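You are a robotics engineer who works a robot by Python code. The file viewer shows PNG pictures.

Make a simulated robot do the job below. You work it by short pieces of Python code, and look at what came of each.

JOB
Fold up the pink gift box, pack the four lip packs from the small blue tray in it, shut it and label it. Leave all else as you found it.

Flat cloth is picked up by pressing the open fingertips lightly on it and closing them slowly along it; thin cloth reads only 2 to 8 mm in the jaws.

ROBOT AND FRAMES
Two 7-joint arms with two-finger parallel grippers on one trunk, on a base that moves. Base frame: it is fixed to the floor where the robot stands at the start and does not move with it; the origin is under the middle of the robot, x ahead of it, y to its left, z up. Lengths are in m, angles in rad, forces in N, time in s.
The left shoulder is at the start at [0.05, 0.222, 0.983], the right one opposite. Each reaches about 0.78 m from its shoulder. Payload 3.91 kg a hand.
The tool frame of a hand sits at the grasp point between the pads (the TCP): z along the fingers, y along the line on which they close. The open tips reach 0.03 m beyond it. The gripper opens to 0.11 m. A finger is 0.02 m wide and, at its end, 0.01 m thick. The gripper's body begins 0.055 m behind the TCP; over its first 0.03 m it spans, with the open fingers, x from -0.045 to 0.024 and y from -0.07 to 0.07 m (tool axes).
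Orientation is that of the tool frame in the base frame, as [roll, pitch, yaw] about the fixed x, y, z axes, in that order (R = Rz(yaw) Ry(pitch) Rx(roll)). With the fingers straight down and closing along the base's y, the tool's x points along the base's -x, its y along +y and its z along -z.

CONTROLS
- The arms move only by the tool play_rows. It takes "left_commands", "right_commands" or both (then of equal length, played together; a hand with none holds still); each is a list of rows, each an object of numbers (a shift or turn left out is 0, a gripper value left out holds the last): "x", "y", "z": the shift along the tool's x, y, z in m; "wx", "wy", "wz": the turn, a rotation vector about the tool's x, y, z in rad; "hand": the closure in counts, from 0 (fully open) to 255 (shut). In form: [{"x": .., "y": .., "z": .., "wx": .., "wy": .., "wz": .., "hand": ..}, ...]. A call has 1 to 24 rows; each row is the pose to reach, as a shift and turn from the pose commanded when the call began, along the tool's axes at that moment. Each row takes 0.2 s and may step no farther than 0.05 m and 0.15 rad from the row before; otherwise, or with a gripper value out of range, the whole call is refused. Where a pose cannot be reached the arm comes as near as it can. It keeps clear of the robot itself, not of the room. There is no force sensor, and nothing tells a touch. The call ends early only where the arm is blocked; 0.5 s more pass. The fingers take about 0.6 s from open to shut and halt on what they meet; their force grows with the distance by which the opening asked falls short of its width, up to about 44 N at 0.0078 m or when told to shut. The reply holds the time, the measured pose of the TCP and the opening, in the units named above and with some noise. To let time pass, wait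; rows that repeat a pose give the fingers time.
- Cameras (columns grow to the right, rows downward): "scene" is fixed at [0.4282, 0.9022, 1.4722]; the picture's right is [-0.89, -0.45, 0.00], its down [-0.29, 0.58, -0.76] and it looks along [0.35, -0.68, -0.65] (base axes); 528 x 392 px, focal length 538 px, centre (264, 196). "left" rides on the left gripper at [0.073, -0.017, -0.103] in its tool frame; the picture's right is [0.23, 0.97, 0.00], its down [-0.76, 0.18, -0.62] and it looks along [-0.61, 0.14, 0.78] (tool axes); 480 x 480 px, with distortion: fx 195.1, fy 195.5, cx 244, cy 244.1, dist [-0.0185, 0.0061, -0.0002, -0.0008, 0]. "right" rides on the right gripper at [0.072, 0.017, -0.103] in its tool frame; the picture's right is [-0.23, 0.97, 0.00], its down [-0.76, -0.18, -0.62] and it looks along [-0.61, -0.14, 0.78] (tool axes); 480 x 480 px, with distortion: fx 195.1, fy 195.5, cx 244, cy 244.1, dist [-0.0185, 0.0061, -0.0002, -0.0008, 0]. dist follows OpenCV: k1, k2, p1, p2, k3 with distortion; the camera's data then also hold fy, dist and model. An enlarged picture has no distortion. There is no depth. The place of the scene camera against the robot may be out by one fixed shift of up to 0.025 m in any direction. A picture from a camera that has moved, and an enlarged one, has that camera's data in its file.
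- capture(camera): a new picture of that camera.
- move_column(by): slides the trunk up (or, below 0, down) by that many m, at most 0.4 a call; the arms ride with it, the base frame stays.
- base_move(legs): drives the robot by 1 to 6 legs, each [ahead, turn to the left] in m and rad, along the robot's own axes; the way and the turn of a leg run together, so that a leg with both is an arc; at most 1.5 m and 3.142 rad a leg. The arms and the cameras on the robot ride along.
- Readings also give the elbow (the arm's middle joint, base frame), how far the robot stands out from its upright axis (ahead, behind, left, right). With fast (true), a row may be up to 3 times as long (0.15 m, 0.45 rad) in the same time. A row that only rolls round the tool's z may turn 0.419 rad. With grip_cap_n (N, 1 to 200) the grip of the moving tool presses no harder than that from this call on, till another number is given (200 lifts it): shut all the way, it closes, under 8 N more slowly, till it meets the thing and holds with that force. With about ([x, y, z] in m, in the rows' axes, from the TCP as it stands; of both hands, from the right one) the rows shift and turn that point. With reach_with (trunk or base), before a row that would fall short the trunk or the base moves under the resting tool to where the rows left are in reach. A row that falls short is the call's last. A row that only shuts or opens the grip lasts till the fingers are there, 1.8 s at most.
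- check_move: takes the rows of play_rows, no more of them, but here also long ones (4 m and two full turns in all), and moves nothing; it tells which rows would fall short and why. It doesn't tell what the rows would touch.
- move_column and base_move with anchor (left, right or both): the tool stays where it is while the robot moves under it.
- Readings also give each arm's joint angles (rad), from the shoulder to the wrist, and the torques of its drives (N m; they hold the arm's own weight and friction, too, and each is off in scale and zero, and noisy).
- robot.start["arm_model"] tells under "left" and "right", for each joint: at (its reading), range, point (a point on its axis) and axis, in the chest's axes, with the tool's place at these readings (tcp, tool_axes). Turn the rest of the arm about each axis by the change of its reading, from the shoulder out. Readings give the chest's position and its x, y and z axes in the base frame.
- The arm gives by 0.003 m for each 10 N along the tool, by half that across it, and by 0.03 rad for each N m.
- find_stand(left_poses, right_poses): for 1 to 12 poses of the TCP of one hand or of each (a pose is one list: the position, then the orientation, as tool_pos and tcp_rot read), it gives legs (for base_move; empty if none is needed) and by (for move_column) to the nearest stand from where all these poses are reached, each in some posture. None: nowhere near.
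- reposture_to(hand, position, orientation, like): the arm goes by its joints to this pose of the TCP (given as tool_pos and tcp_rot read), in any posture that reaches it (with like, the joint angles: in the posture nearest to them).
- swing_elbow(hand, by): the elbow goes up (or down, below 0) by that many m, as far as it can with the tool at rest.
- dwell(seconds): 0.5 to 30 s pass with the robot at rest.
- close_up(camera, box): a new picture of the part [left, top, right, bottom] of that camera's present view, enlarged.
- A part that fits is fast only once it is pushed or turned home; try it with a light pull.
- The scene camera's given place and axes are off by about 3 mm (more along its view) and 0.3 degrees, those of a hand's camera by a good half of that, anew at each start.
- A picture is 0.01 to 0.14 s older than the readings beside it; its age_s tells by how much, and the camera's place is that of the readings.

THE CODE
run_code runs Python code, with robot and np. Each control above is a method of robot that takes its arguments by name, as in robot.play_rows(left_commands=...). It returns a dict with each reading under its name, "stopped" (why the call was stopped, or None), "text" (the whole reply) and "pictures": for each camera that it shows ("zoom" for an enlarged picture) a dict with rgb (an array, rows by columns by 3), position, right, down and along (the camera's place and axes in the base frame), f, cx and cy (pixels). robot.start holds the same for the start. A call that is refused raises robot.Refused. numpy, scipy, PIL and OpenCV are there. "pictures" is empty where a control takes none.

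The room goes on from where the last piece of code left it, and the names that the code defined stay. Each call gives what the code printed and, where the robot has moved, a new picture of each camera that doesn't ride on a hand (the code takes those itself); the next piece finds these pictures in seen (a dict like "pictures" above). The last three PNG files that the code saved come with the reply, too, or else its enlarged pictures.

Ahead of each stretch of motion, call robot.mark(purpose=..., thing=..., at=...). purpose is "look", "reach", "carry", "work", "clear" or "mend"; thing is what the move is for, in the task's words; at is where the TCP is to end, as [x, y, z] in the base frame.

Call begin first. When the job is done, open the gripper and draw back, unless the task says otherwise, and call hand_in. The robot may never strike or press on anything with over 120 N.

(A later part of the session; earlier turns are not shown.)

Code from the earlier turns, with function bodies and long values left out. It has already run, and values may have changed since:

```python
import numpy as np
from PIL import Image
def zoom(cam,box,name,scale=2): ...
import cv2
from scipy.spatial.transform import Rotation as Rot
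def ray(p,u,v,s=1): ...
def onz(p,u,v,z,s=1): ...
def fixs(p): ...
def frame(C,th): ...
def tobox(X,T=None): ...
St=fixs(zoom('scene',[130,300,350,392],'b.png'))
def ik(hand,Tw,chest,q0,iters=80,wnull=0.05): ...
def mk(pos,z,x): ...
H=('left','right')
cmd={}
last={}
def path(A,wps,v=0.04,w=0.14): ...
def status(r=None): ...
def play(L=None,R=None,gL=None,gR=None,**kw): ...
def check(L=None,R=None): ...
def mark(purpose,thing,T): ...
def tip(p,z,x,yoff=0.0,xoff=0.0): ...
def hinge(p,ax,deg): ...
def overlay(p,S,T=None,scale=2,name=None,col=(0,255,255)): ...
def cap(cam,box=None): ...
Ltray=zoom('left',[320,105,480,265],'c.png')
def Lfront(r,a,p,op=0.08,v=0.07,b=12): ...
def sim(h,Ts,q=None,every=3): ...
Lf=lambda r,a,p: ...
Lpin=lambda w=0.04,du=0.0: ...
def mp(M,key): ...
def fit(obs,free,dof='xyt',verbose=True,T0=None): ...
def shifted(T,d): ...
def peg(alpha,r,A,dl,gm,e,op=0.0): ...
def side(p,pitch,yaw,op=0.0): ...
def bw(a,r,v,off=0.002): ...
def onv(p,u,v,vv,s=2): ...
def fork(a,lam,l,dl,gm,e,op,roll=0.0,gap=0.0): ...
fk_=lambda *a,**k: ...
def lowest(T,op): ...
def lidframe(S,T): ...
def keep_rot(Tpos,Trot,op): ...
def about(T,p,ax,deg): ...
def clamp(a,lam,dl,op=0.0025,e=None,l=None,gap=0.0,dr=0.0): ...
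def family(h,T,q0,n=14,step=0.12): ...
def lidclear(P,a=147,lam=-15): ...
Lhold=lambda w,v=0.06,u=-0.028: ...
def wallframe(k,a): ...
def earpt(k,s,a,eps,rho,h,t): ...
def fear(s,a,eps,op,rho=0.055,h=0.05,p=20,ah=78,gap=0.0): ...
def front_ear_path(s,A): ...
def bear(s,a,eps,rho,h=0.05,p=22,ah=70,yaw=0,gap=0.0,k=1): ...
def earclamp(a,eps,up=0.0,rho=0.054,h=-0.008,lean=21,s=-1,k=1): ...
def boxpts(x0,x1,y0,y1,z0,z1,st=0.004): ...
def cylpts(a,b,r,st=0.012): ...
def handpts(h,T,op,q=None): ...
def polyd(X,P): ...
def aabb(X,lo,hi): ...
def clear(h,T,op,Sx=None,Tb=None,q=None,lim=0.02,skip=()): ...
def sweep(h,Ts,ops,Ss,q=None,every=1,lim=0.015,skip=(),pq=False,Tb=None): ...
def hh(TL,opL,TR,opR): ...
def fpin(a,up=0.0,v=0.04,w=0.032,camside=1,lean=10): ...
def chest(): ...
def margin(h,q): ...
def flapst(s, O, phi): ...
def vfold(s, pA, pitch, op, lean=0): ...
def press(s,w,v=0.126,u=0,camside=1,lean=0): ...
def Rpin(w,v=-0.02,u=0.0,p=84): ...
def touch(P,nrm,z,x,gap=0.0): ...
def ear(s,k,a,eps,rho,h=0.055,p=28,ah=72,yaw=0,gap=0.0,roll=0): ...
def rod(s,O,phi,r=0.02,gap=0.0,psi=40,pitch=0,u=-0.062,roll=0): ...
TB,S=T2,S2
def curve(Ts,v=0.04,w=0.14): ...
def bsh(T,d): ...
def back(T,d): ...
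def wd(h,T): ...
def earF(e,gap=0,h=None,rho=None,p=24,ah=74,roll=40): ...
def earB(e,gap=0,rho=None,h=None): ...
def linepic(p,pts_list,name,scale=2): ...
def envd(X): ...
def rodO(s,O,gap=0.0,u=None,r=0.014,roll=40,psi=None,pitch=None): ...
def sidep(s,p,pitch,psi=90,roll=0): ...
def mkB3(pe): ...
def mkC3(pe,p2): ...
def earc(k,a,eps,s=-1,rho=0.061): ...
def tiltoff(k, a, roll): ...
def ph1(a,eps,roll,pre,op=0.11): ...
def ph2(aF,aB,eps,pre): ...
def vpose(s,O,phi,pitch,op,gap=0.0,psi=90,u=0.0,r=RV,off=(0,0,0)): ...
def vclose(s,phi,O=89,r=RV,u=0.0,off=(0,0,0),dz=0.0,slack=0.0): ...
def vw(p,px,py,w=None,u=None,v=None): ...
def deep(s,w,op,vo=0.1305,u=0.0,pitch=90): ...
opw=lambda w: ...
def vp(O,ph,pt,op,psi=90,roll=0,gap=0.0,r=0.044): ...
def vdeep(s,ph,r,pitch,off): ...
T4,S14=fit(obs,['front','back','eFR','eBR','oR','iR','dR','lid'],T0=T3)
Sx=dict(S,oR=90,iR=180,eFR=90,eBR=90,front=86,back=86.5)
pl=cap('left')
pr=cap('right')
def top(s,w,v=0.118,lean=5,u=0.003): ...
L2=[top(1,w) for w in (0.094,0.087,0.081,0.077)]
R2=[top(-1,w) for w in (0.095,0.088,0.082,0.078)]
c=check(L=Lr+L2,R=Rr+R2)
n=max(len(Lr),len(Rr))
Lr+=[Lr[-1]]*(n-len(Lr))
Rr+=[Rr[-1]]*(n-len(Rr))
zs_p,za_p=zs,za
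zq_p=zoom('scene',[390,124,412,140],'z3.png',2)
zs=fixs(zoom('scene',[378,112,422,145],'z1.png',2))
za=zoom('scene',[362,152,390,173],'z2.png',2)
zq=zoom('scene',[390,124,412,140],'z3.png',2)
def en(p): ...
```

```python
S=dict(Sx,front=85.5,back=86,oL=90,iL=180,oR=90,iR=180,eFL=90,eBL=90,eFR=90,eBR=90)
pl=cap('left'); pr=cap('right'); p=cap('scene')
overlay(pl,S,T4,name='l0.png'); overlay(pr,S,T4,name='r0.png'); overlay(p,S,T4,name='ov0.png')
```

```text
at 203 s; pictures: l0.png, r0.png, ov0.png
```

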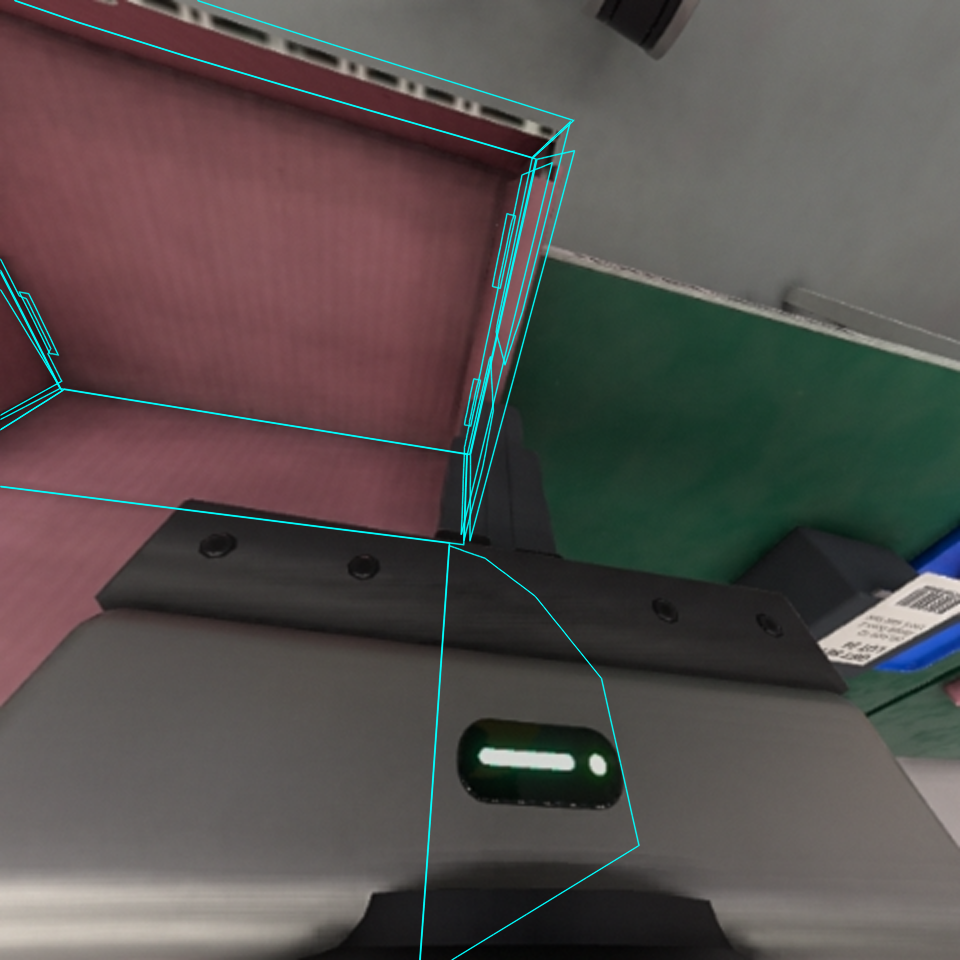

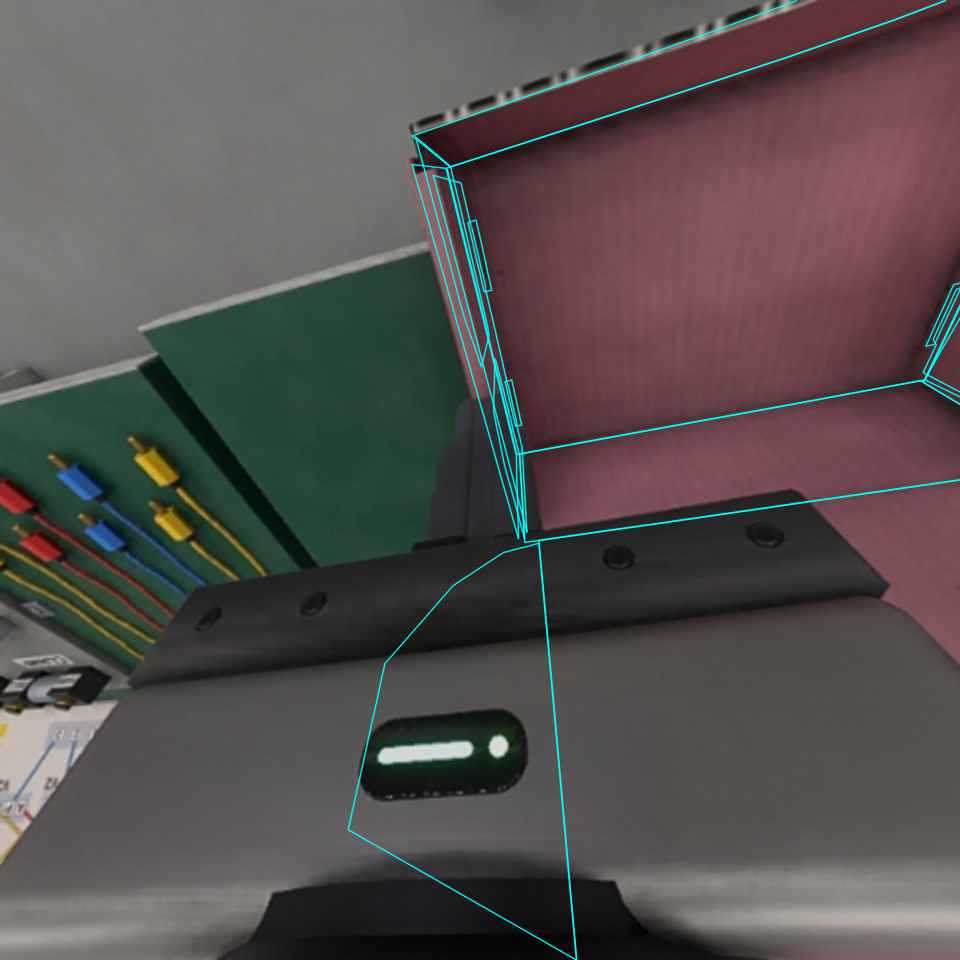

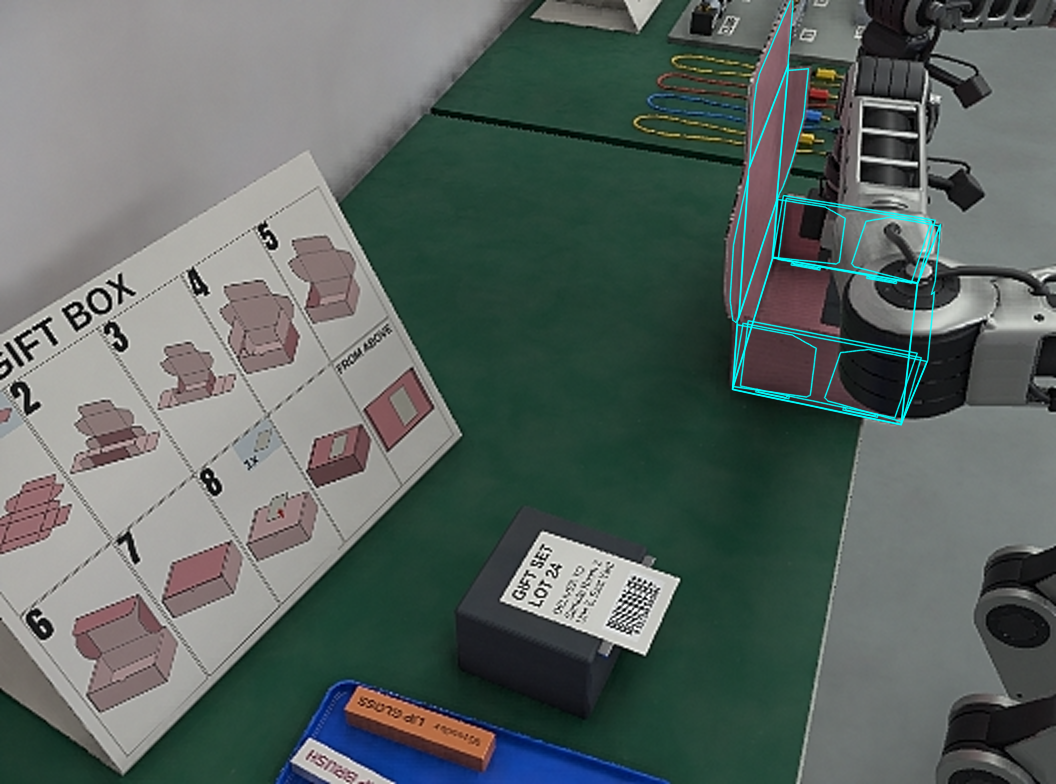

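```python
import inspect
print(S); print(TB); status()
```

```text
{'front': 85.5, 'back': 86, 'lid': np.float64(-0.08394449434253085), 'tuck': 0, 'eFL': 90, 'eFR': 90, 'eBL': 90, 'eBR': 90, 'oL': 90, 'oR': 90, 'iL': 180, 'iR': 180, 'dL': np.float64(1.4698873891801632), 'dR': np.float64(10.763131348855573)}
[[ 0.9918 -0.1276  0.      0.56  ]
 [ 0.1276  0.9918  0.     -0.0792]
 [ 0.      0.      1.      0.783 ]
 [ 0.      0.      0.      1.    ]]
left tcp(box) [0.0021 0.1226 0.13  ] err mm [-0.9  0.6  0. ] rot err 0.003 grip 0.0 q [ 1.4   0.37 -1.43  1.72 -1.72  1.7  -1.68] elbow [0.4626, 0.3107, 1.0775]
right tcp(box) [ 0.0019 -0.1207  0.1337] err mm [-1.1  1.3 -1.3] rot err 0.006 grip 0.0 q [ 1.29  0.77 -1.26  1.78 -1.77  1.76 -2.3 ] elbow [0.3982, -0.4132, 1.0633]
t 202.7 chest [0.1296, 0.0006, 1.1227] stopped None
at 203 s; pictures: none, as the robot has not moved
```

```python
pS=cap('scene'); pL=cap('left'); pR=cap('right')
from PIL import Image
Image.fromarray(pS['rgb']).resize((1056,784),Image.LANCZOS).save('s.png')
Image.fromarray(pL['rgb']).resize((960,960),Image.LANCZOS).save('l.png')
Image.fromarray(pR['rgb']).resize((960,960),Image.LANCZOS).save('r.png')
```

```text
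at 203 s; pictures: s.png, l.png, r.png
```

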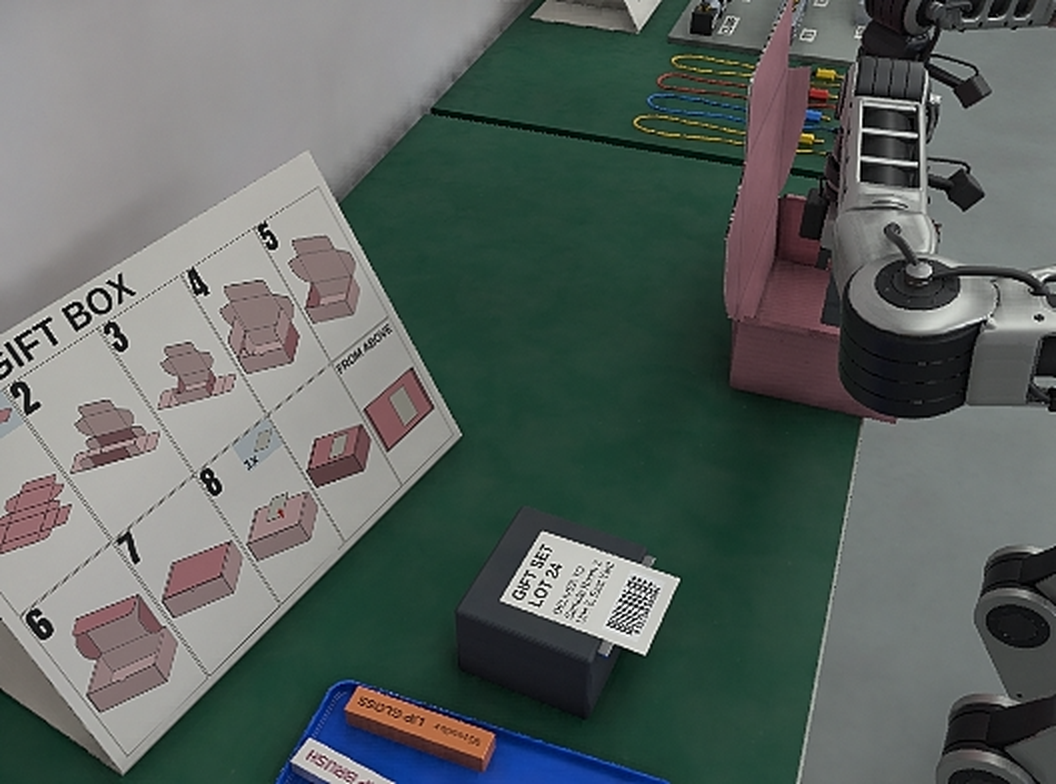

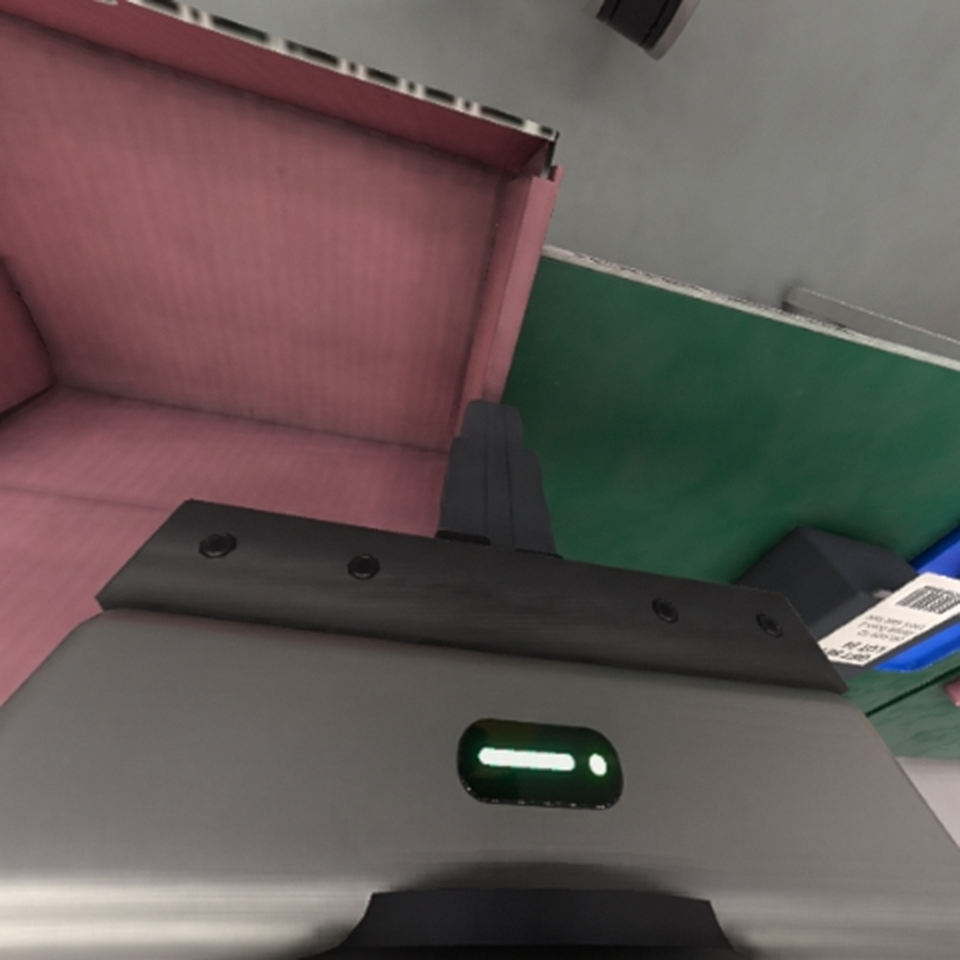

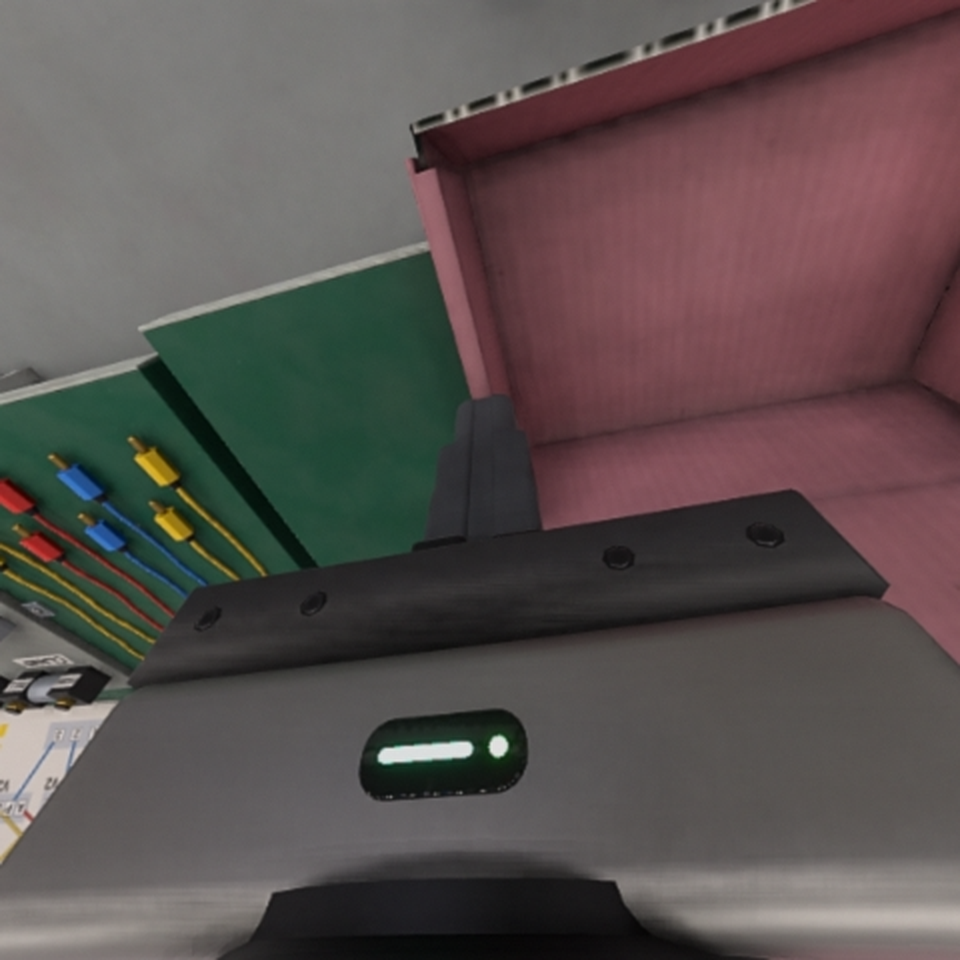

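```python
T5=frame([0.565,-0.079,0.783],np.radians(7.0)) if True else None
print(T5)
overlay(pL,S,T5,name='l.png'); overlay(pR,S,T5,name='r.png'); overlay(fixs(pS),S,T5,name='s.png');
```

```text
[[ 0.9925 -0.1219  0.      0.565 ]
 [ 0.1219  0.9925  0.     -0.079 ]
 [ 0.      0.      1.      0.783 ]
 [ 0.      0.      0.      1.    ]]
at 203 s; pictures: l.png, r.png, s.png
```

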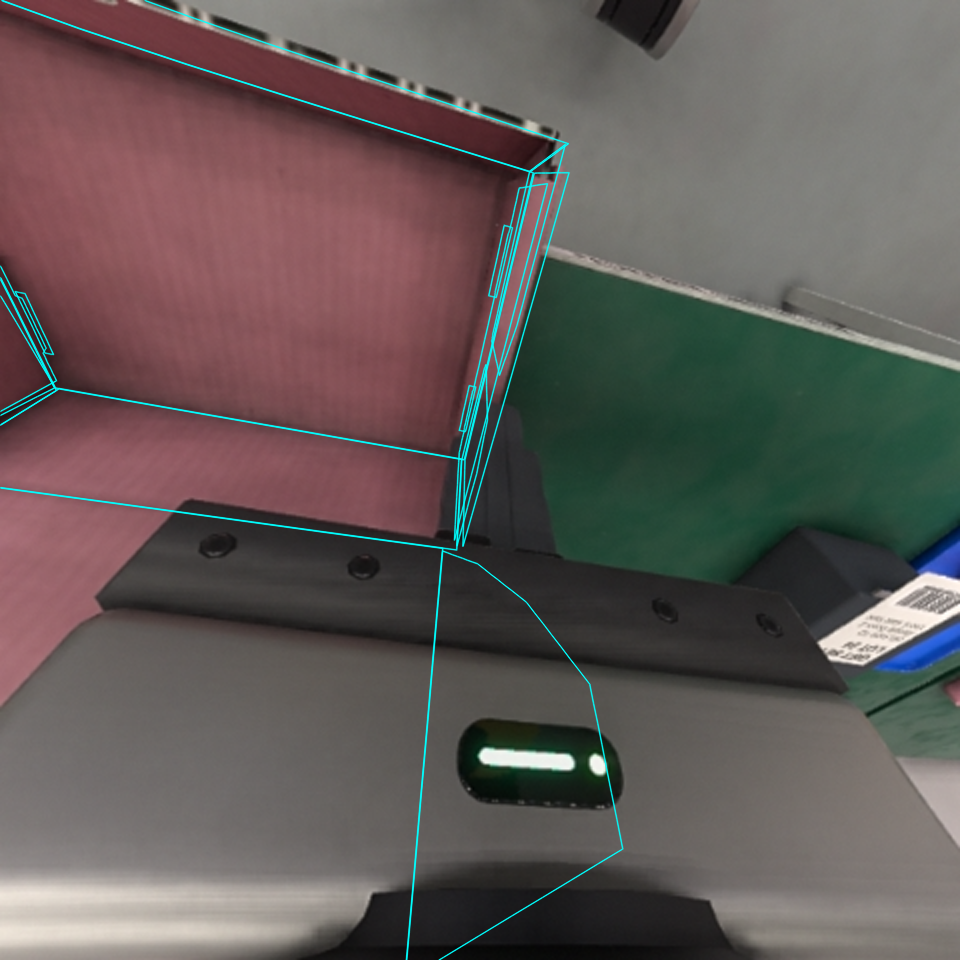

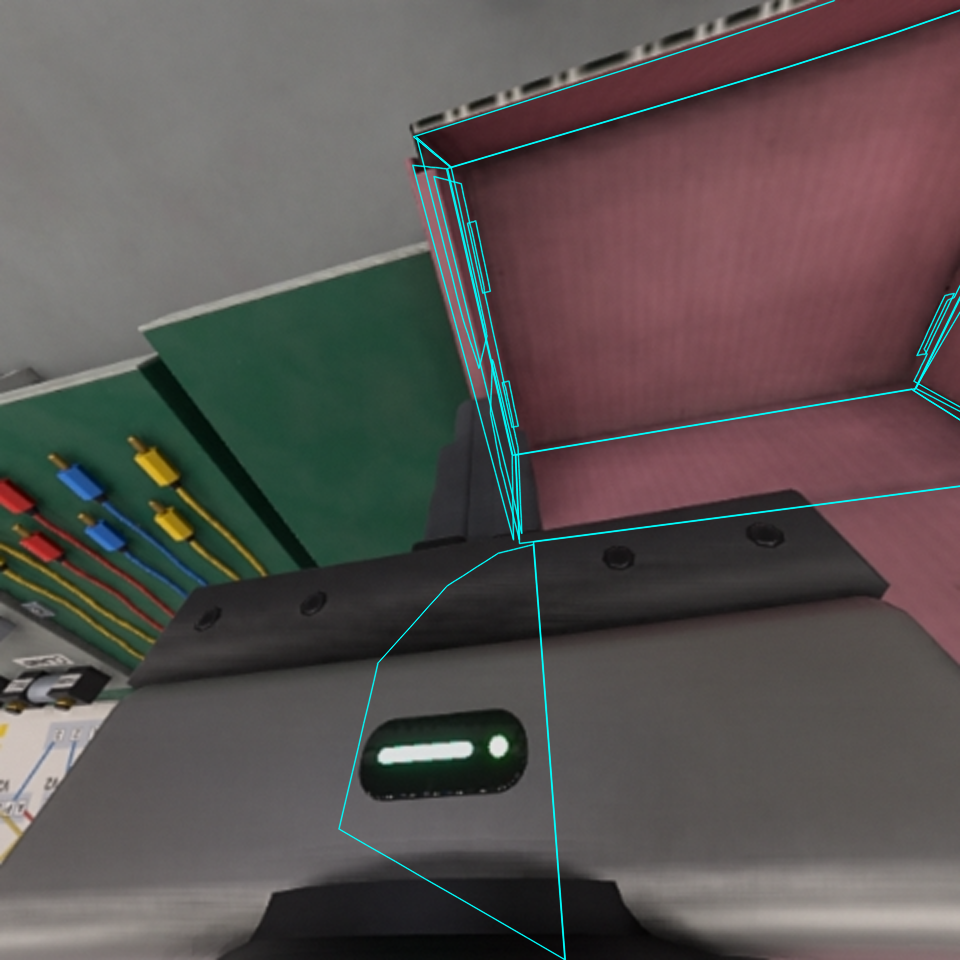

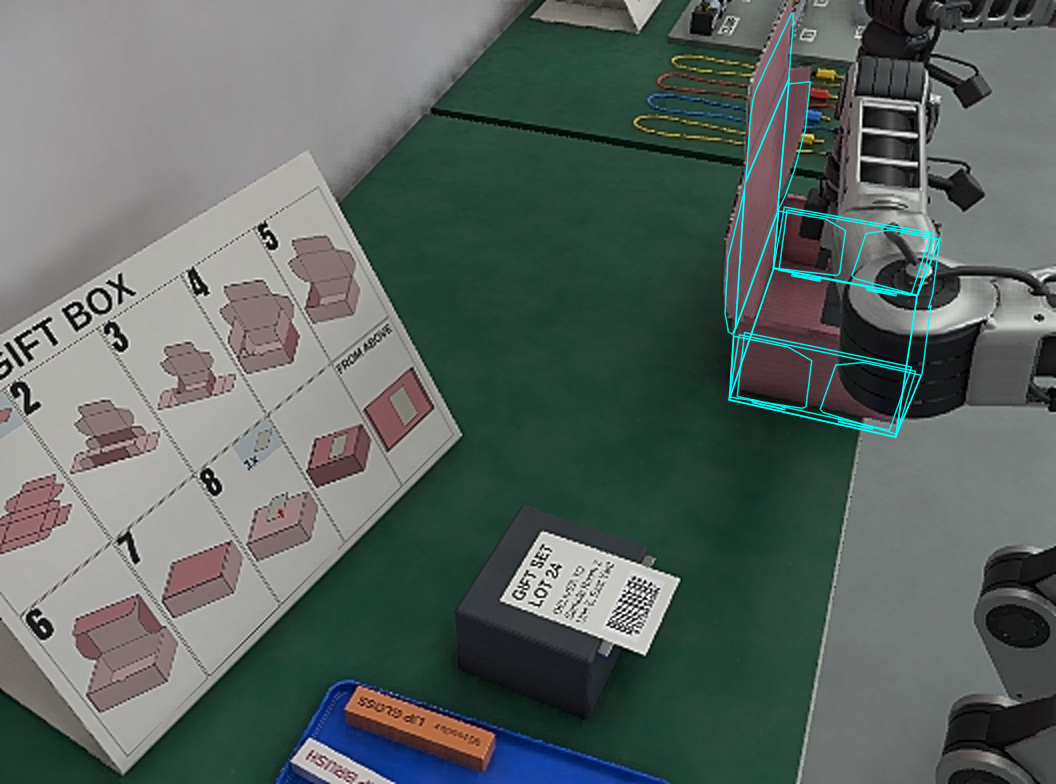

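```python
print(last['r']['text'])
TB=frame([0.5630,-0.0802,0.783],np.radians(7.0))
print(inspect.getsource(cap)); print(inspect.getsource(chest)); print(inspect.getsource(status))
overlay(pL,S,TB,name='l.png'); overlay(pS,S,TB,name='s.png')
a=np.hstack([cv2.resize(p['rgb'],(700,700),interpolation=cv2.INTER_CUBIC) for p in (Ltray,St)]); Image.fromarray(a).save('t.png')
```

```text
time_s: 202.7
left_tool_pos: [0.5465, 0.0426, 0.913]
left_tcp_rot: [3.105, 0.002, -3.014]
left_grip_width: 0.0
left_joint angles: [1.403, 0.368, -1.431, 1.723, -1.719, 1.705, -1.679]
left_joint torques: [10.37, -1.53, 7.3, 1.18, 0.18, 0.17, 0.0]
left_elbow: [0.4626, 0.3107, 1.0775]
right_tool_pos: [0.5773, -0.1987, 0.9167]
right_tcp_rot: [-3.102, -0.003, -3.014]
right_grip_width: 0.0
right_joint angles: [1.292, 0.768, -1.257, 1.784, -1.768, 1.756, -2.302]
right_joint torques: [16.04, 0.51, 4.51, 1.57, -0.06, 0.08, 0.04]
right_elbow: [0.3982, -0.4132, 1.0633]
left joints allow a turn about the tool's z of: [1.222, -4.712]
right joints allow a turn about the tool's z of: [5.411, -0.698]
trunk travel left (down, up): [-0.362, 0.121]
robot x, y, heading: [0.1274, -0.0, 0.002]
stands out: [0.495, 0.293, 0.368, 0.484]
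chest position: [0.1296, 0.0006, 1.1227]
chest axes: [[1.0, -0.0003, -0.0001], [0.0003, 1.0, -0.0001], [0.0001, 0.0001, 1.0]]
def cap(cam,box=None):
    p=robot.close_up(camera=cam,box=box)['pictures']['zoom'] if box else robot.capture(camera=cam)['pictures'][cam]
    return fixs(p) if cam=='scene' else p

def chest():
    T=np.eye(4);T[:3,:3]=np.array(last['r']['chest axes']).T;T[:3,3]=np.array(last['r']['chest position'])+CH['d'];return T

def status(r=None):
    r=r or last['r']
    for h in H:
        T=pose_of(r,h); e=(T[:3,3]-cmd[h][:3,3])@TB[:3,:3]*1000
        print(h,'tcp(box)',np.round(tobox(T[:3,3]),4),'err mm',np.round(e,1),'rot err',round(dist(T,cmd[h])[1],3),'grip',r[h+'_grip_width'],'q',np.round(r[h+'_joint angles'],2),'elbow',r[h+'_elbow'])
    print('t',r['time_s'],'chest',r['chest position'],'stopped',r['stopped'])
at 203 s; pictures: l.png, s.png, t.png
```

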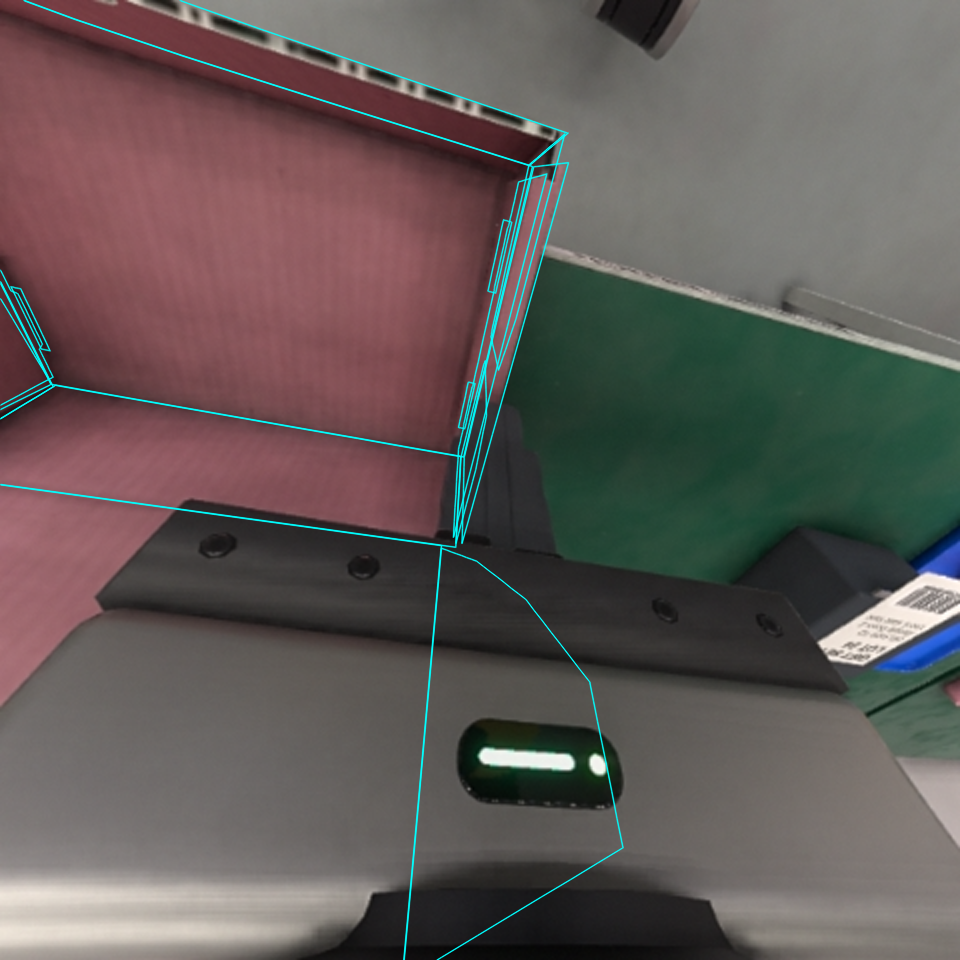

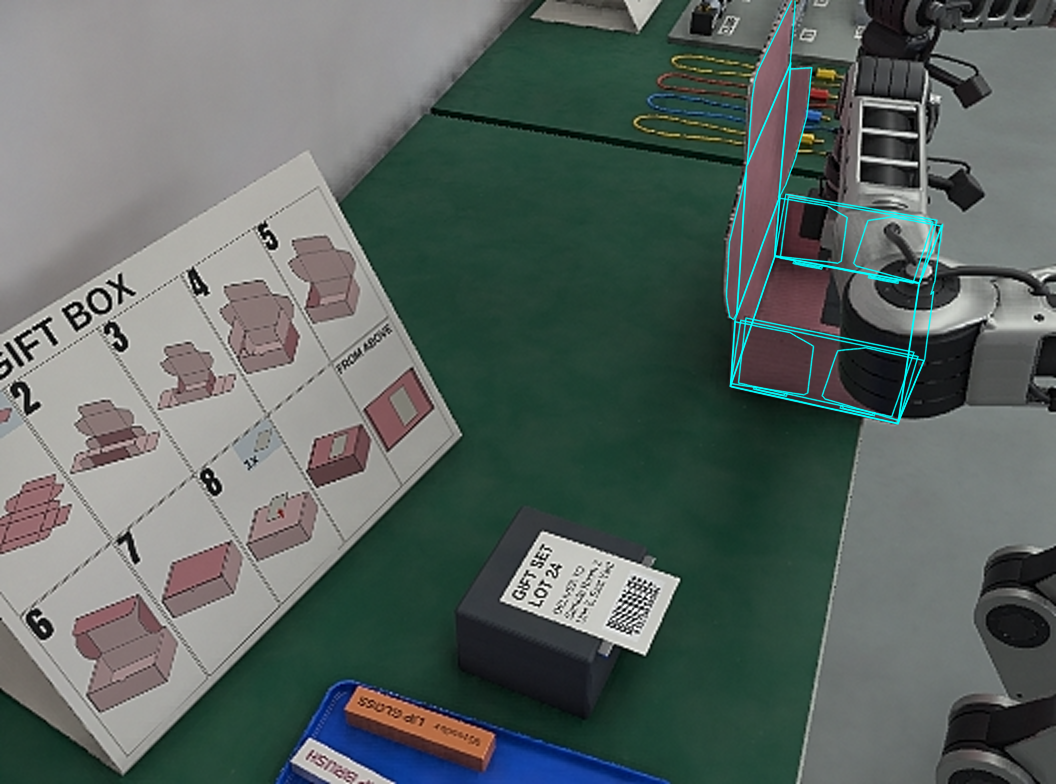

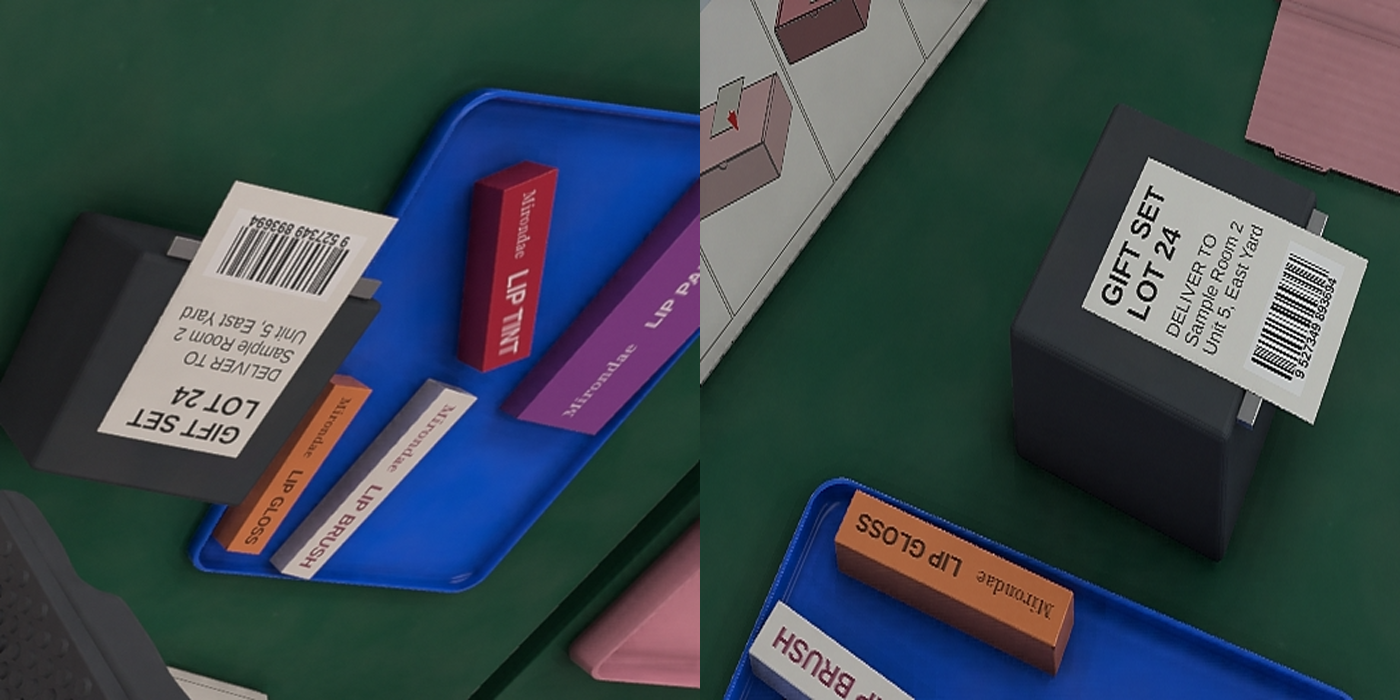

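```python
print('wheel',onz(pL,660,55,0.06,2),'foot',onz(pL,790,300,0.02,2),onz(pL,955,360,0.02,2), 'foot R',onz(pR,20,375,0.02,2))
# trunk in the scene picture
for uv in [(978,600),(945,740)]:
    for y in (0.0,0.1):
        o,d=ray(pS,*uv,2); t=(y-o[1])/d[1]; print(uv,y,np.round(o+t*d,3))
for h in H: print(h,np.round(tobox(cmd[h][:3,3]+0.03*cmd[h][:3,2]),4))
```

```text
wheel [0.2178 0.2589 0.06  ] foot [0.4311 0.8163 0.02  ] [0.3861 1.3791 0.02  ] foot R [ 0.801  -1.5896  0.02  ]
(978, 600) 0.0 [0.333 0.    0.545]
(978, 600) 0.1 [0.344 0.1   0.65 ]
(945, 740) 0.0 [ 0.306 -0.     0.287]
(945, 740) 0.1 [0.32 0.1  0.42]
left [-0.0006  0.1243  0.1   ]
right [ 0.0009 -0.1217  0.105 ]
at 203 s; pictures: none, as the robot has not moved
```

```python
def lidF(Sx):
    return hinge([.083,0,0],[0,-1,0],Sx['back'])@hinge([.165,0,0],[0,-1,0],Sx['lid'])
def flapF(s,Sx):
    return lidF(Sx)@hinge([0,s*.118,0],[s,0,0],Sx['dL' if s>0 else 'dR'])
def flapT(s,Sx,lam=42,s_=0.095,d=0.04,bk=0.0,n=0.0,Tb=None):
    l=np.radians(lam); z=-np.array([np.cos(l),s*np.sin(l),0]); x=np.array([np.sin(l),-s*np.cos(l),0])
    T=mk(np.array([.165+s_,s*(.118+d),n])-(0.03+bk)*z,z,x)
    return (TB if Tb is None else Tb)@flapF(s,Sx)@T
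TBnow=TB.copy()
TB=frame([0.635-0.08,0.0,0.783],np.radians(4))   # as seen from the present stand
for lam in (42,50):
  for s,h,k in ((-1,'right','dR'),(1,'left','dL')):
    S0=dict(S); A=flapT(s,S0,lam,bk=0.06)
    if h=='right':
        P0=path(cmd[h],[A]); q0=None
    else:
        st=tip([0.0,0.06,0.14],[np.sin(.25),0,-np.cos(.25)],[1,0,0])
        q0,err,_=ik(h,st,chest(),np.array([1.4,0.37,-1.43,1.72,-1.72,1.7,1.4]),150); print('start',np.round(q0,2),err)
        P0=path(st,[A])
    Ss=[S0]*len(P0); Ts=list(P0)
    for b in (0.03,0): Ts.append(flapT(s,S0,lam,bk=b)); Ss.append(S0)
    for a in np.linspace(S0[k],94,13)[1:]:
        Sx=dict(S0); Sx['dL']=Sx['dR']=a; Ts.append(flapT(s,Sx,lam)); Ss.append(Sx)
    for a in np.linspace(0,46,7)[1:]:
        Sx=dict(Sx); Sx['lid']=a; Ts.append(flapT(s,Sx,lam)); Ss.append(Sx)
    for b in (0.03,0.06): Ts.append(flapT(s,Sx,lam,bk=b)); Ss.append(Sx)
    print(lam,h,len(P0)); sim(h,Ts,q0,every=4)
    print([round(wd(h,T),2) for T in Ts[len(P0)::3]])
    sweep(h,Ts[len(P0):],0.012,Ss[len(P0):],q=ik(h,A,chest(),sim(h,P0,q0,100),20)[0],skip=(k,),lim=0.03)
TB=TBnow
```

```text
.] elbow [ 0.38 -0.44  1.17]
right 28 [ 1.8   0.68 -1.86  2.24 -2.33  1.39  1.71] [0. 0.] elbow [ 0.42 -0.39  1.17]
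right 31 [ 1.95  0.33 -2.46  2.43 -2.85  1.63  2.47] [0.009 0.05 ] elbow [ 0.45 -0.31  1.21]
right 32 [ 1.95  0.06 -2.56  2.4  -2.85  1.81  2.78] [0.018 0.062] elbow [ 0.46 -0.23  1.22]
right 33 [ 1.83 -0.07 -2.56  2.34 -2.85  2.    2.92] [0.042 0.142] elbow [ 0.47 -0.19  1.18]
right 34 [ 1.8  -0.13 -2.56  2.42 -2.85  2.    2.98] [0.056 0.225] elbow [ 0.47 -0.17  1.17]
right 35 [ 1.74 -0.21 -2.56  2.5  -2.81  2.    2.99] [0.074 0.34 ] elbow [ 0.47 -0.15  1.16]
[np.float64(0.48), np.float64(0.43), np.float64(0.37), np.float64(0.33), np.float64(0.32), np.float64(0.26), np.float64(0.25), np.float64(0.23)]
right 0 [ 1.35  0.77 -1.3   1.72 -1.67  1.73 -2.22] [0. 0.] elbow [ 0.4  -0.42  1.08]
right 13 [ 1.63  0.9  -1.5   1.34 -0.92  1.35 -1.01] [0. 0.] elbow [ 0.38 -0.44  1.14]
  ik 17 [0.009 0.05 ] [ 1.95  0.33 -2.46  2.43 -2.85  1.63  2.47]
  ik 18 [0.018 0.062] [ 1.95  0.06 -2.56  2.4  -2.85  1.81  2.78]
  ik 19 [0.042 0.142] [ 1.83 -0.07 -2.56  2.34 -2.85  2.    2.92]
  ik 20 [0.056 0.225] [ 1.8  -0.13 -2.56  2.42 -2.85  2.    2.98]
  ik 21 [0.074 0.34 ] [ 1.74 -0.21 -2.56  2.5  -2.81  2.    2.99]
right 22 rows; q min [ 1.55 -0.21 -2.56  1.38 -2.85  0.83 -1.  ] max [ 1.95  1.01 -1.52  2.5  -0.94  2.    2.99] end [ 1.74 -0.21 -2.56  2.5  -2.81  2.    2.99]
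    {'body:eFR': (np.float64(11.7), 19), 'body:front': (np.float64(9.6), 19), 'body:iR': (np.float64(16.3), 19), 'body:oR': (np.float64(12.8), 19)}
start [ 1.77  0.46 -1.74  1.97 -1.69  1.43  1.58] (np.float64(1.8824747269678055e-16), np.float64(1.784566287783594e-16))
42 left 12
left 0 [ 1.77  0.55 -1.73  2.   -1.71  1.37  1.42] [0. 0.] elbow [0.44 0.36 1.17]
left 4 [ 1.74  0.88 -1.66  2.   -1.59  1.13  0.61] [0. 0.] elbow [0.38 0.44 1.15]
left 8 [ 1.64  1.01 -1.53  1.74 -1.18  1.13 -0.38] [0. 0.] elbow [0.35 0.46 1.13]
left 12 [ 1.54  0.93 -1.44  1.43 -0.96  1.31 -1.01] [0. 0.] elbow [0.37 0.45 1.12]
left 16 [ 1.58  1.06 -1.56  1.82 -1.26  0.94 -0.39] [0. 0.] elbow [0.34 0.47 1.12]
left 20 [ 1.69  1.04 -1.67  2.15 -1.91  0.97  0.72] [0. 0.] elbow [0.35 0.47 1.14]
left 24 [ 1.73  0.73 -1.69  2.19 -2.15  1.43  1.53] [0. 0.] elbow [0.41 0.41 1.16]
left 28 [ 1.77  0.49 -2.08  2.41 -2.68  1.74  2.19] [0. 0.] elbow [0.45 0.35 1.17]
left 31 [ 1.78 -0.13 -2.56  2.31 -2.72  2.    2.95] [0.032 0.149] elbow [0.47 0.17 1.17]
left 32 [ 1.77 -0.24 -2.56  2.38 -2.59  2.    2.99] [0.044 0.225] elbow [0.46 0.14 1.16]
left 33 [ 1.72 -0.34 -2.56  2.44 -2.47  2.    2.99] [0.06  0.363] elbow [0.46 0.11 1.15]
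[np.float64(0.47), np.float64(0.41), np.float64(0.35), np.float64(0.3), np.float64(0.3), np.float64(0.26), np.float64(0.25), np.float64(0.25)]
left 0 [ 1.77  0.55 -1.73  2.   -1.71  1.37  1.42] [0. 0.] elbow [0.44 0.36 1.17]
left 11 [ 1.57  0.95 -1.43  1.39 -0.94  1.39 -1.03] [0. 0.] elbow [0.37 0.45 1.13]
  ik 19 [0.032 0.149] [ 1.78 -0.13 -2.56  2.31 -2.72  2.    2.95]
  ik 20 [0.044 0.225] [ 1.77 -0.24 -2.56  2.38 -2.59  2.    2.99]
  ik 21 [0.06  0.363] [ 1.72 -0.34 -2.56  2.44 -2.47  2.    2.99]
left 22 rows; q min [ 1.5  -0.34 -2.56  1.43 -2.85  0.87 -1.01] max [ 1.79  1.09 -1.44  2.44 -0.96  2.    2.99] end [ 1.72 -0.34 -2.56  2.44 -2.47  2.    2.99]
    {'body:eFL': (np.float64(11.7), 19), 'body:front': (np.float64(9.6), 19), 'body:iL': (np.float64(16.3), 19), 'body:oL': (np.float64(12.8), 19)}
50 right 15
right 0 [ 1.35  0.78 -1.29  1.72 -1.67  1.73 -2.24] [0. 0.] elbow [ 0.4  -0.42  1.08]
right 4 [ 1.49  0.79 -1.42  1.49 -1.33  1.64 -1.98] [0. 0.] elbow [ 0.4  -0.42  1.11]
right 8 [ 1.55  0.83 -1.48  1.34 -1.05  1.55 -1.69] [0. 0.] elbow [ 0.4  -0.43  1.12]
right 12 [ 1.55  0.9  -1.48  1.31 -0.87  1.4  -1.33] [0. 0.] elbow [ 0.38 -0.44  1.12]
right 16 [ 1.48  0.89 -1.5   1.39 -0.85  1.15 -1.09] [0. 0.] elbow [ 0.38 -0.44  1.11]
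right 20 [ 1.64  1.08 -1.7   1.89 -1.31  0.69 -0.26] [0. 0.] elbow [ 0.34 -0.47  1.13]
right 24 [ 1.72  1.01 -1.77  2.18 -2.16  0.87  0.95] [0. 0.] elbow [ 0.35 -0.46  1.14]
right 28 [ 1.74  0.68 -1.77  2.2  -2.33  1.42  1.63] [0. 0.] elbow [ 0.42 -0.39  1.16]
right 31 [ 1.93  0.4  -2.39  2.41 -2.85  1.62  2.37] [0.009 0.05 ] elbow [ 0.45 -0.32  1.21]
right 32 [ 1.98  0.09 -2.56  2.4  -2.85  1.77  2.75] [0.012 0.048] elbow [ 0.46 -0.24  1.23]
right 33 [ 1.87 -0.04 -2.56  2.35 -2.85  1.97  2.89] [0.036 0.122] elbow [ 0.47 -0.2   1.2 ]
right 34 [ 1.77 -0.17 -2.56  2.28 -2.85  2.    2.99] [0.072 0.288] elbow [ 0.47 -0.16  1.16]
right 35 [ 1.7  -0.22 -2.56  2.35 -2.85  2.    2.99] [0.091 0.399] elbow [ 0.47 -0.15  1.14]
right 36 [ 1.61 -0.3  -2.56  2.43 -2.83  2.    2.99] [0.12  0.569] elbow [ 0.46 -0.12  1.12]
[np.float64(0.48), np.float64(0.42), np.float64(0.35), np.float64(0.31), np.float64(0.3), np.float64(0.25), np.float64(0.27), np.float64(0.26)]
right 0 [ 1.35  0.78 -1.29  1.72 -1.67  1.73 -2.24] [0. 0.] elbow [ 0.4  -0.42  1.08]
right 14 [ 1.55  0.95 -1.47  1.34 -0.81  1.29 -1.12] [0. 0.] elbow [ 0.37 -0.45  1.12]
  ik 16 [0.009 0.05 ] [ 1.93  0.4  -2.39  2.41 -2.85  1.62  2.37]
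  ik 17 [0.012 0.048] [ 1.98  0.09 -2.56  2.4  -2.85  1.77  2.75]
  ik 18 [0.036 0.122] [ 1.87 -0.04 -2.56  2.35 -2.85  1.97  2.89]
  ik 19 [0.072 0.288] [ 1.77 -0.17 -2.56  2.28 -2.85  2.    2.99]
  ik 20 [0.091 0.399] [ 1.7  -0.22 -2.56  2.35 -2.85  2.    2.99]
  ik 21 [0.12  0.569] [ 1.61 -0.3  -2.56  2.43 -2.83  2.    2.99]
right 22 rows; q min [ 1.48 -0.3  -2.56  1.37 -2.85  0.65 -1.1 ] max [ 1.98  1.09 -1.49  2.43 -0.83  2.    2.99] end [ 1.61 -0.3  -2.56  2.43 -2.83  2.    2.99]
    {'arm:tuck': (np.float64(26.9), 21), 'body:eFR': (np.float64(0.6), 19), 'body:front': (np.float64(0.4), 19), 'body:iR': (np.float64(9.7), 19), 'body:oR': (np.float64(6.0), 19), 'f+:front': (np.float64(29.0), 19), 'f+:iR': (np.float64(27.0), 19), 'f+:oR': (np.float64(26.5), 20)}
start [ 1.77  0.46 -1.74  1.97 -1.69  1.43  1.58] (np.float64(1.8824747269678055e-16), np.float64(1.784566287783594e-16))
50 left 12
left 0 [ 1.77  0.56 -1.73  2.01 -1.72  1.36  1.43] [0. 0.] elbow [0.44 0.36 1.17]
left 4 [ 1.72  0.93 -1.67  2.03 -1.63  1.06  0.62] [0. 0.] elbow [0.37 0.45 1.15]
left 8 [ 1.58  1.08 -1.52  1.76 -1.12  1.03 -0.46] [0. 0.] elbow [0.34 0.48 1.13]
left 12 [ 1.46  0.98 -1.42  1.42 -0.84  1.25 -1.12] [0. 0.] elbow [0.36 0.46 1.11]
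left 16 [ 1.52  1.13 -1.55  1.86 -1.18  0.79 -0.5 ] [0. 0.] elbow [0.32 0.48 1.11]
left 20 [ 1.62  1.11 -1.66  2.23 -2.11  0.86  0.82] [0. 0.] elbow [0.33 0.48 1.13]
left 24 [ 1.65  0.75 -1.68  2.27 -2.37  1.48  1.61] [0. 0.] elbow [0.41 0.41 1.14]
left 28 [ 1.74  0.41 -2.18  2.4  -2.84  1.87  2.27] [0. 0.] elbow [0.46 0.33 1.16]
left 30 [ 1.82 -0.11 -2.56  2.32 -2.71  2.    2.92] [0.024 0.115] elbow [0.47 0.18 1.18]
left 31 [ 1.71 -0.24 -2.56  2.24 -2.69  2.    2.99] [0.067 0.311] elbow [0.47 0.14 1.15]
left 32 [ 1.66 -0.33 -2.56  2.31 -2.58  2.    2.99] [0.084 0.422] elbow [0.46 0.11 1.13]
left 33 [ 1.59 -0.39 -2.56  2.36 -2.48  2.    2.99] [0.097 0.555] elbow [0.45 0.1  1.11]
[np.float64(0.47), np.float64(0.41), np.float64(0.33), np.float64(0.28), np.float64(0.28), np.float64(0.25), np.float64(0.27), np.float64(0.28)]
left 0 [ 1.77  0.56 -1.73  2.01 -1.72  1.36  1.43] [0. 0.] elbow [0.44 0.36 1.17]
left 11 [ 1.5   1.   -1.4   1.38 -0.82  1.33 -1.14] [0. 0.] elbow [0.36 0.46 1.11]
  ik 18 [0.024 0.115] [ 1.82 -0.11 -2.56  2.32 -2.71  2.    2.92]
  ik 19 [0.067 0.311] [ 1.71 -0.24 -2.56  2.24 -2.69  2.    2.99]
  ik 20 [0.084 0.422] [ 1.66 -0.33 -2.56  2.31 -2.58  2.    2.99]
  ik 21 [0.097 0.555] [ 1.59 -0.39 -2.56  2.36 -2.48  2.    2.99]
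left 22 rows; q min [ 1.43 -0.39 -2.56  1.42 -2.85  0.69 -1.12] max [ 1.82  1.17 -1.42  2.4  -0.84  2.    2.99] end [ 1.59 -0.39 -2.56  2.36 -2.48  2.    2.99]
    {'arm:tuck': (np.float64(17.4), 21), 'body:eFL': (np.float64(0.6), 19), 'body:front': (np.float64(0.4), 19), 'body:iL': (np.float64(9.7), 19), 'body:oL': (np.float64(6.0), 19), 'f-:front': (np.float64(29.0), 19), 'f-:iL': (np.float64(27.0), 19), 'f-:oL': (np.float64(26.5), 20)}
at 203 s; pictures: none, as the robot has not moved
```

```python
def flapseq(s,lam,lidmax=44,S0=None,s_=0.095,d=0.04,n1=8,n2=5):
    S0=dict(S if S0 is None else S0); k='dL' if s>0 else 'dR'; Ts=[];Ss=[]
    for b in (0.06,0): Ts.append(flapT(s,S0,lam,s_,d,bk=b)); Ss.append(S0)
    for a in np.linspace(S0[k],94,n1+1)[1:]:
        Sx=dict(S0); Sx['dL']=Sx['dR']=a; Ts.append(flapT(s,Sx,lam,s_,d)); Ss.append(Sx)
    for a in np.linspace(0,lidmax,n2+1)[1:]:
        Sx=dict(Sx); Sx['lid']=a; Ts.append(flapT(s,Sx,lam,s_,d)); Ss.append(Sx)
    for b in (0.03,0.06): Ts.append(flapT(s,Sx,lam,s_,d,bk=b)); Ss.append(Sx)
    return Ts,Ss
for xr in (0.555,0.59,0.62,0.65):
    TB=frame([xr,0.0,0.783],np.radians(2))
    Ts,Ss=flapseq(-1,38)
    print('---',xr,[round(float(wd('right',T)),2) for T in Ts[::2]]); check(None,Ts)
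    q=np.array(last['r']['right_joint angles'])
    out=[]
    for T in path(cmd['right'],Ts):
        q,err,P=ik('right',T,chest(),q,25); out.append(np.r_[q,err,P[3]])
    print(np.round(out[-1],2))
TB=TBnow
```

```text
--- 0.555 [0.47, 0.43, 0.38, 0.34, 0.33, 0.29, 0.24, 0.25, 0.21]
right hand would fall short: row 10, 11, 12, 13, 14, 15, 16, 17 (row 10: joint 7 at its end (1 is at the shoulder); short by 0.004 m and 2.007 rad; the last pose is in reach with the trunk moved by 0.05 m; with reach_with the robot looks for a place from which the rows are in reach)
[ 1.86 -0.17 -2.56  2.5  -2.7   2.    2.99  0.03  0.12  0.46 -0.16  1.19]
--- 0.59 [0.51, 0.47, 0.41, 0.37, 0.36, 0.33, 0.27, 0.28, 0.23]
right hand would fall short: row 10, 11, 12, 13, 14, 15, 16, 17 (row 10: joint 7 at its end (1 is at the shoulder); short by 0.005 m and 2.164 rad; another posture of the arm reaches the last pose; with reach_with the robot looks for a place from which the rows are in reach)
[ 1.86  0.02 -2.56  2.47 -2.85  2.    2.81  0.01  0.04  0.47 -0.22  1.19]
--- 0.62 [0.54, 0.5, 0.44, 0.4, 0.39, 0.35, 0.3, 0.3, 0.25]
right hand would fall short: row 10, 11, 12, 13, 14, 15, 16, 17 (row 10: joint 7 at its end (1 is at the shoulder); short by 0.004 m and 2.286 rad; another posture of the arm reaches the last pose; with reach_with the robot looks for a place from which the rows are in reach)
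[ 1.92  0.06 -2.56  2.4  -2.85  1.87  2.79  0.01  0.04  0.47 -0.23  1.21]
--- 0.65 [0.57, 0.53, 0.47, 0.43, 0.42, 0.38, 0.33, 0.32, 0.27]
right hand would fall short: row 10, 11, 12, 13, 14, 15, 16, 17 (row 10: joint 7 at its end (1 is at the shoulder); short by 0.004 m and 2.461 rad; another posture of the arm reaches the last pose; with reach_with the robot looks for a place from which the rows are in reach)
[ 1.95  0.09 -2.56  2.32 -2.85  1.75  2.75  0.01  0.06  0.46 -0.24  1.22]
at 203 s; pictures: scene
```

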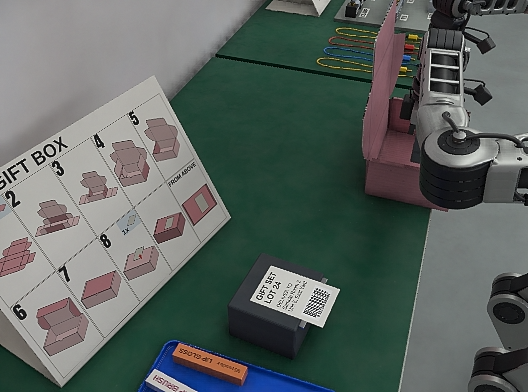

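```python
def rows_of(A,Ts,gs):
    rows=[]; prev=np.zeros(3)
    for T,g in zip(Ts,gs):
        D=np.linalg.inv(A)@T; rv=Rot.from_matrix(D[:3,:3]).as_rotvec(); a=np.linalg.norm(rv)
        if a>1e-6:
            alt=rv/a*(a-2*np.pi)
            if np.linalg.norm(alt-prev)<np.linalg.norm(rv-prev): rv=alt
        prev=rv
        r=dict(x=float(D[0,3]),y=float(D[1,3]),z=float(D[2,3]),wx=float(rv[0]),wy=float(rv[1]),wz=float(rv[2]))
        if g is not None: r['hand']=float(g)
        rows.append(r)
    return rows
for xr in (0.555,0.59,0.62,0.65):
    TB=frame([xr,0.0,0.783],np.radians(2))
    Ts,Ss=flapseq(-1,38)
    print('---',xr)
    try: check(None,Ts)
    except Exception as e: print(e)
TB=TBnow
```

```text
--- 0.555
right hand would fall short: row 15, 16, 17 (row 15: joint 3, 5 at its end (1 is at the shoulder); short by 0.012 m and 0.087 rad; the last pose is in reach with the trunk moved by 0.05 m; with reach_with the robot looks for a place from which the rows are in reach)
--- 0.59
right hand would fall short: row 15, 16, 17 (row 15: joint 3, 5 at its end (1 is at the shoulder); short by 0.015 m and 0.157 rad; another posture of the arm reaches the last pose; with reach_with the robot looks for a place from which the rows are in reach)
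--- 0.62
right hand would fall short: row 15, 16, 17 (row 15: joint 3, 5 at its end (1 is at the shoulder); short by 0.016 m and 0.157 rad; another posture of the arm reaches the last pose; with reach_with the robot looks for a place from which the rows are in reach)
--- 0.65
right hand would fall short: row 15, 16, 17 (row 15: joint 3, 5 at its end (1 is at the shoulder); short by 0.017 m and 0.175 rad; another posture of the arm reaches the last pose; with reach_with the robot looks for a place from which the rows are in reach)
at 203 s; pictures: scene
```

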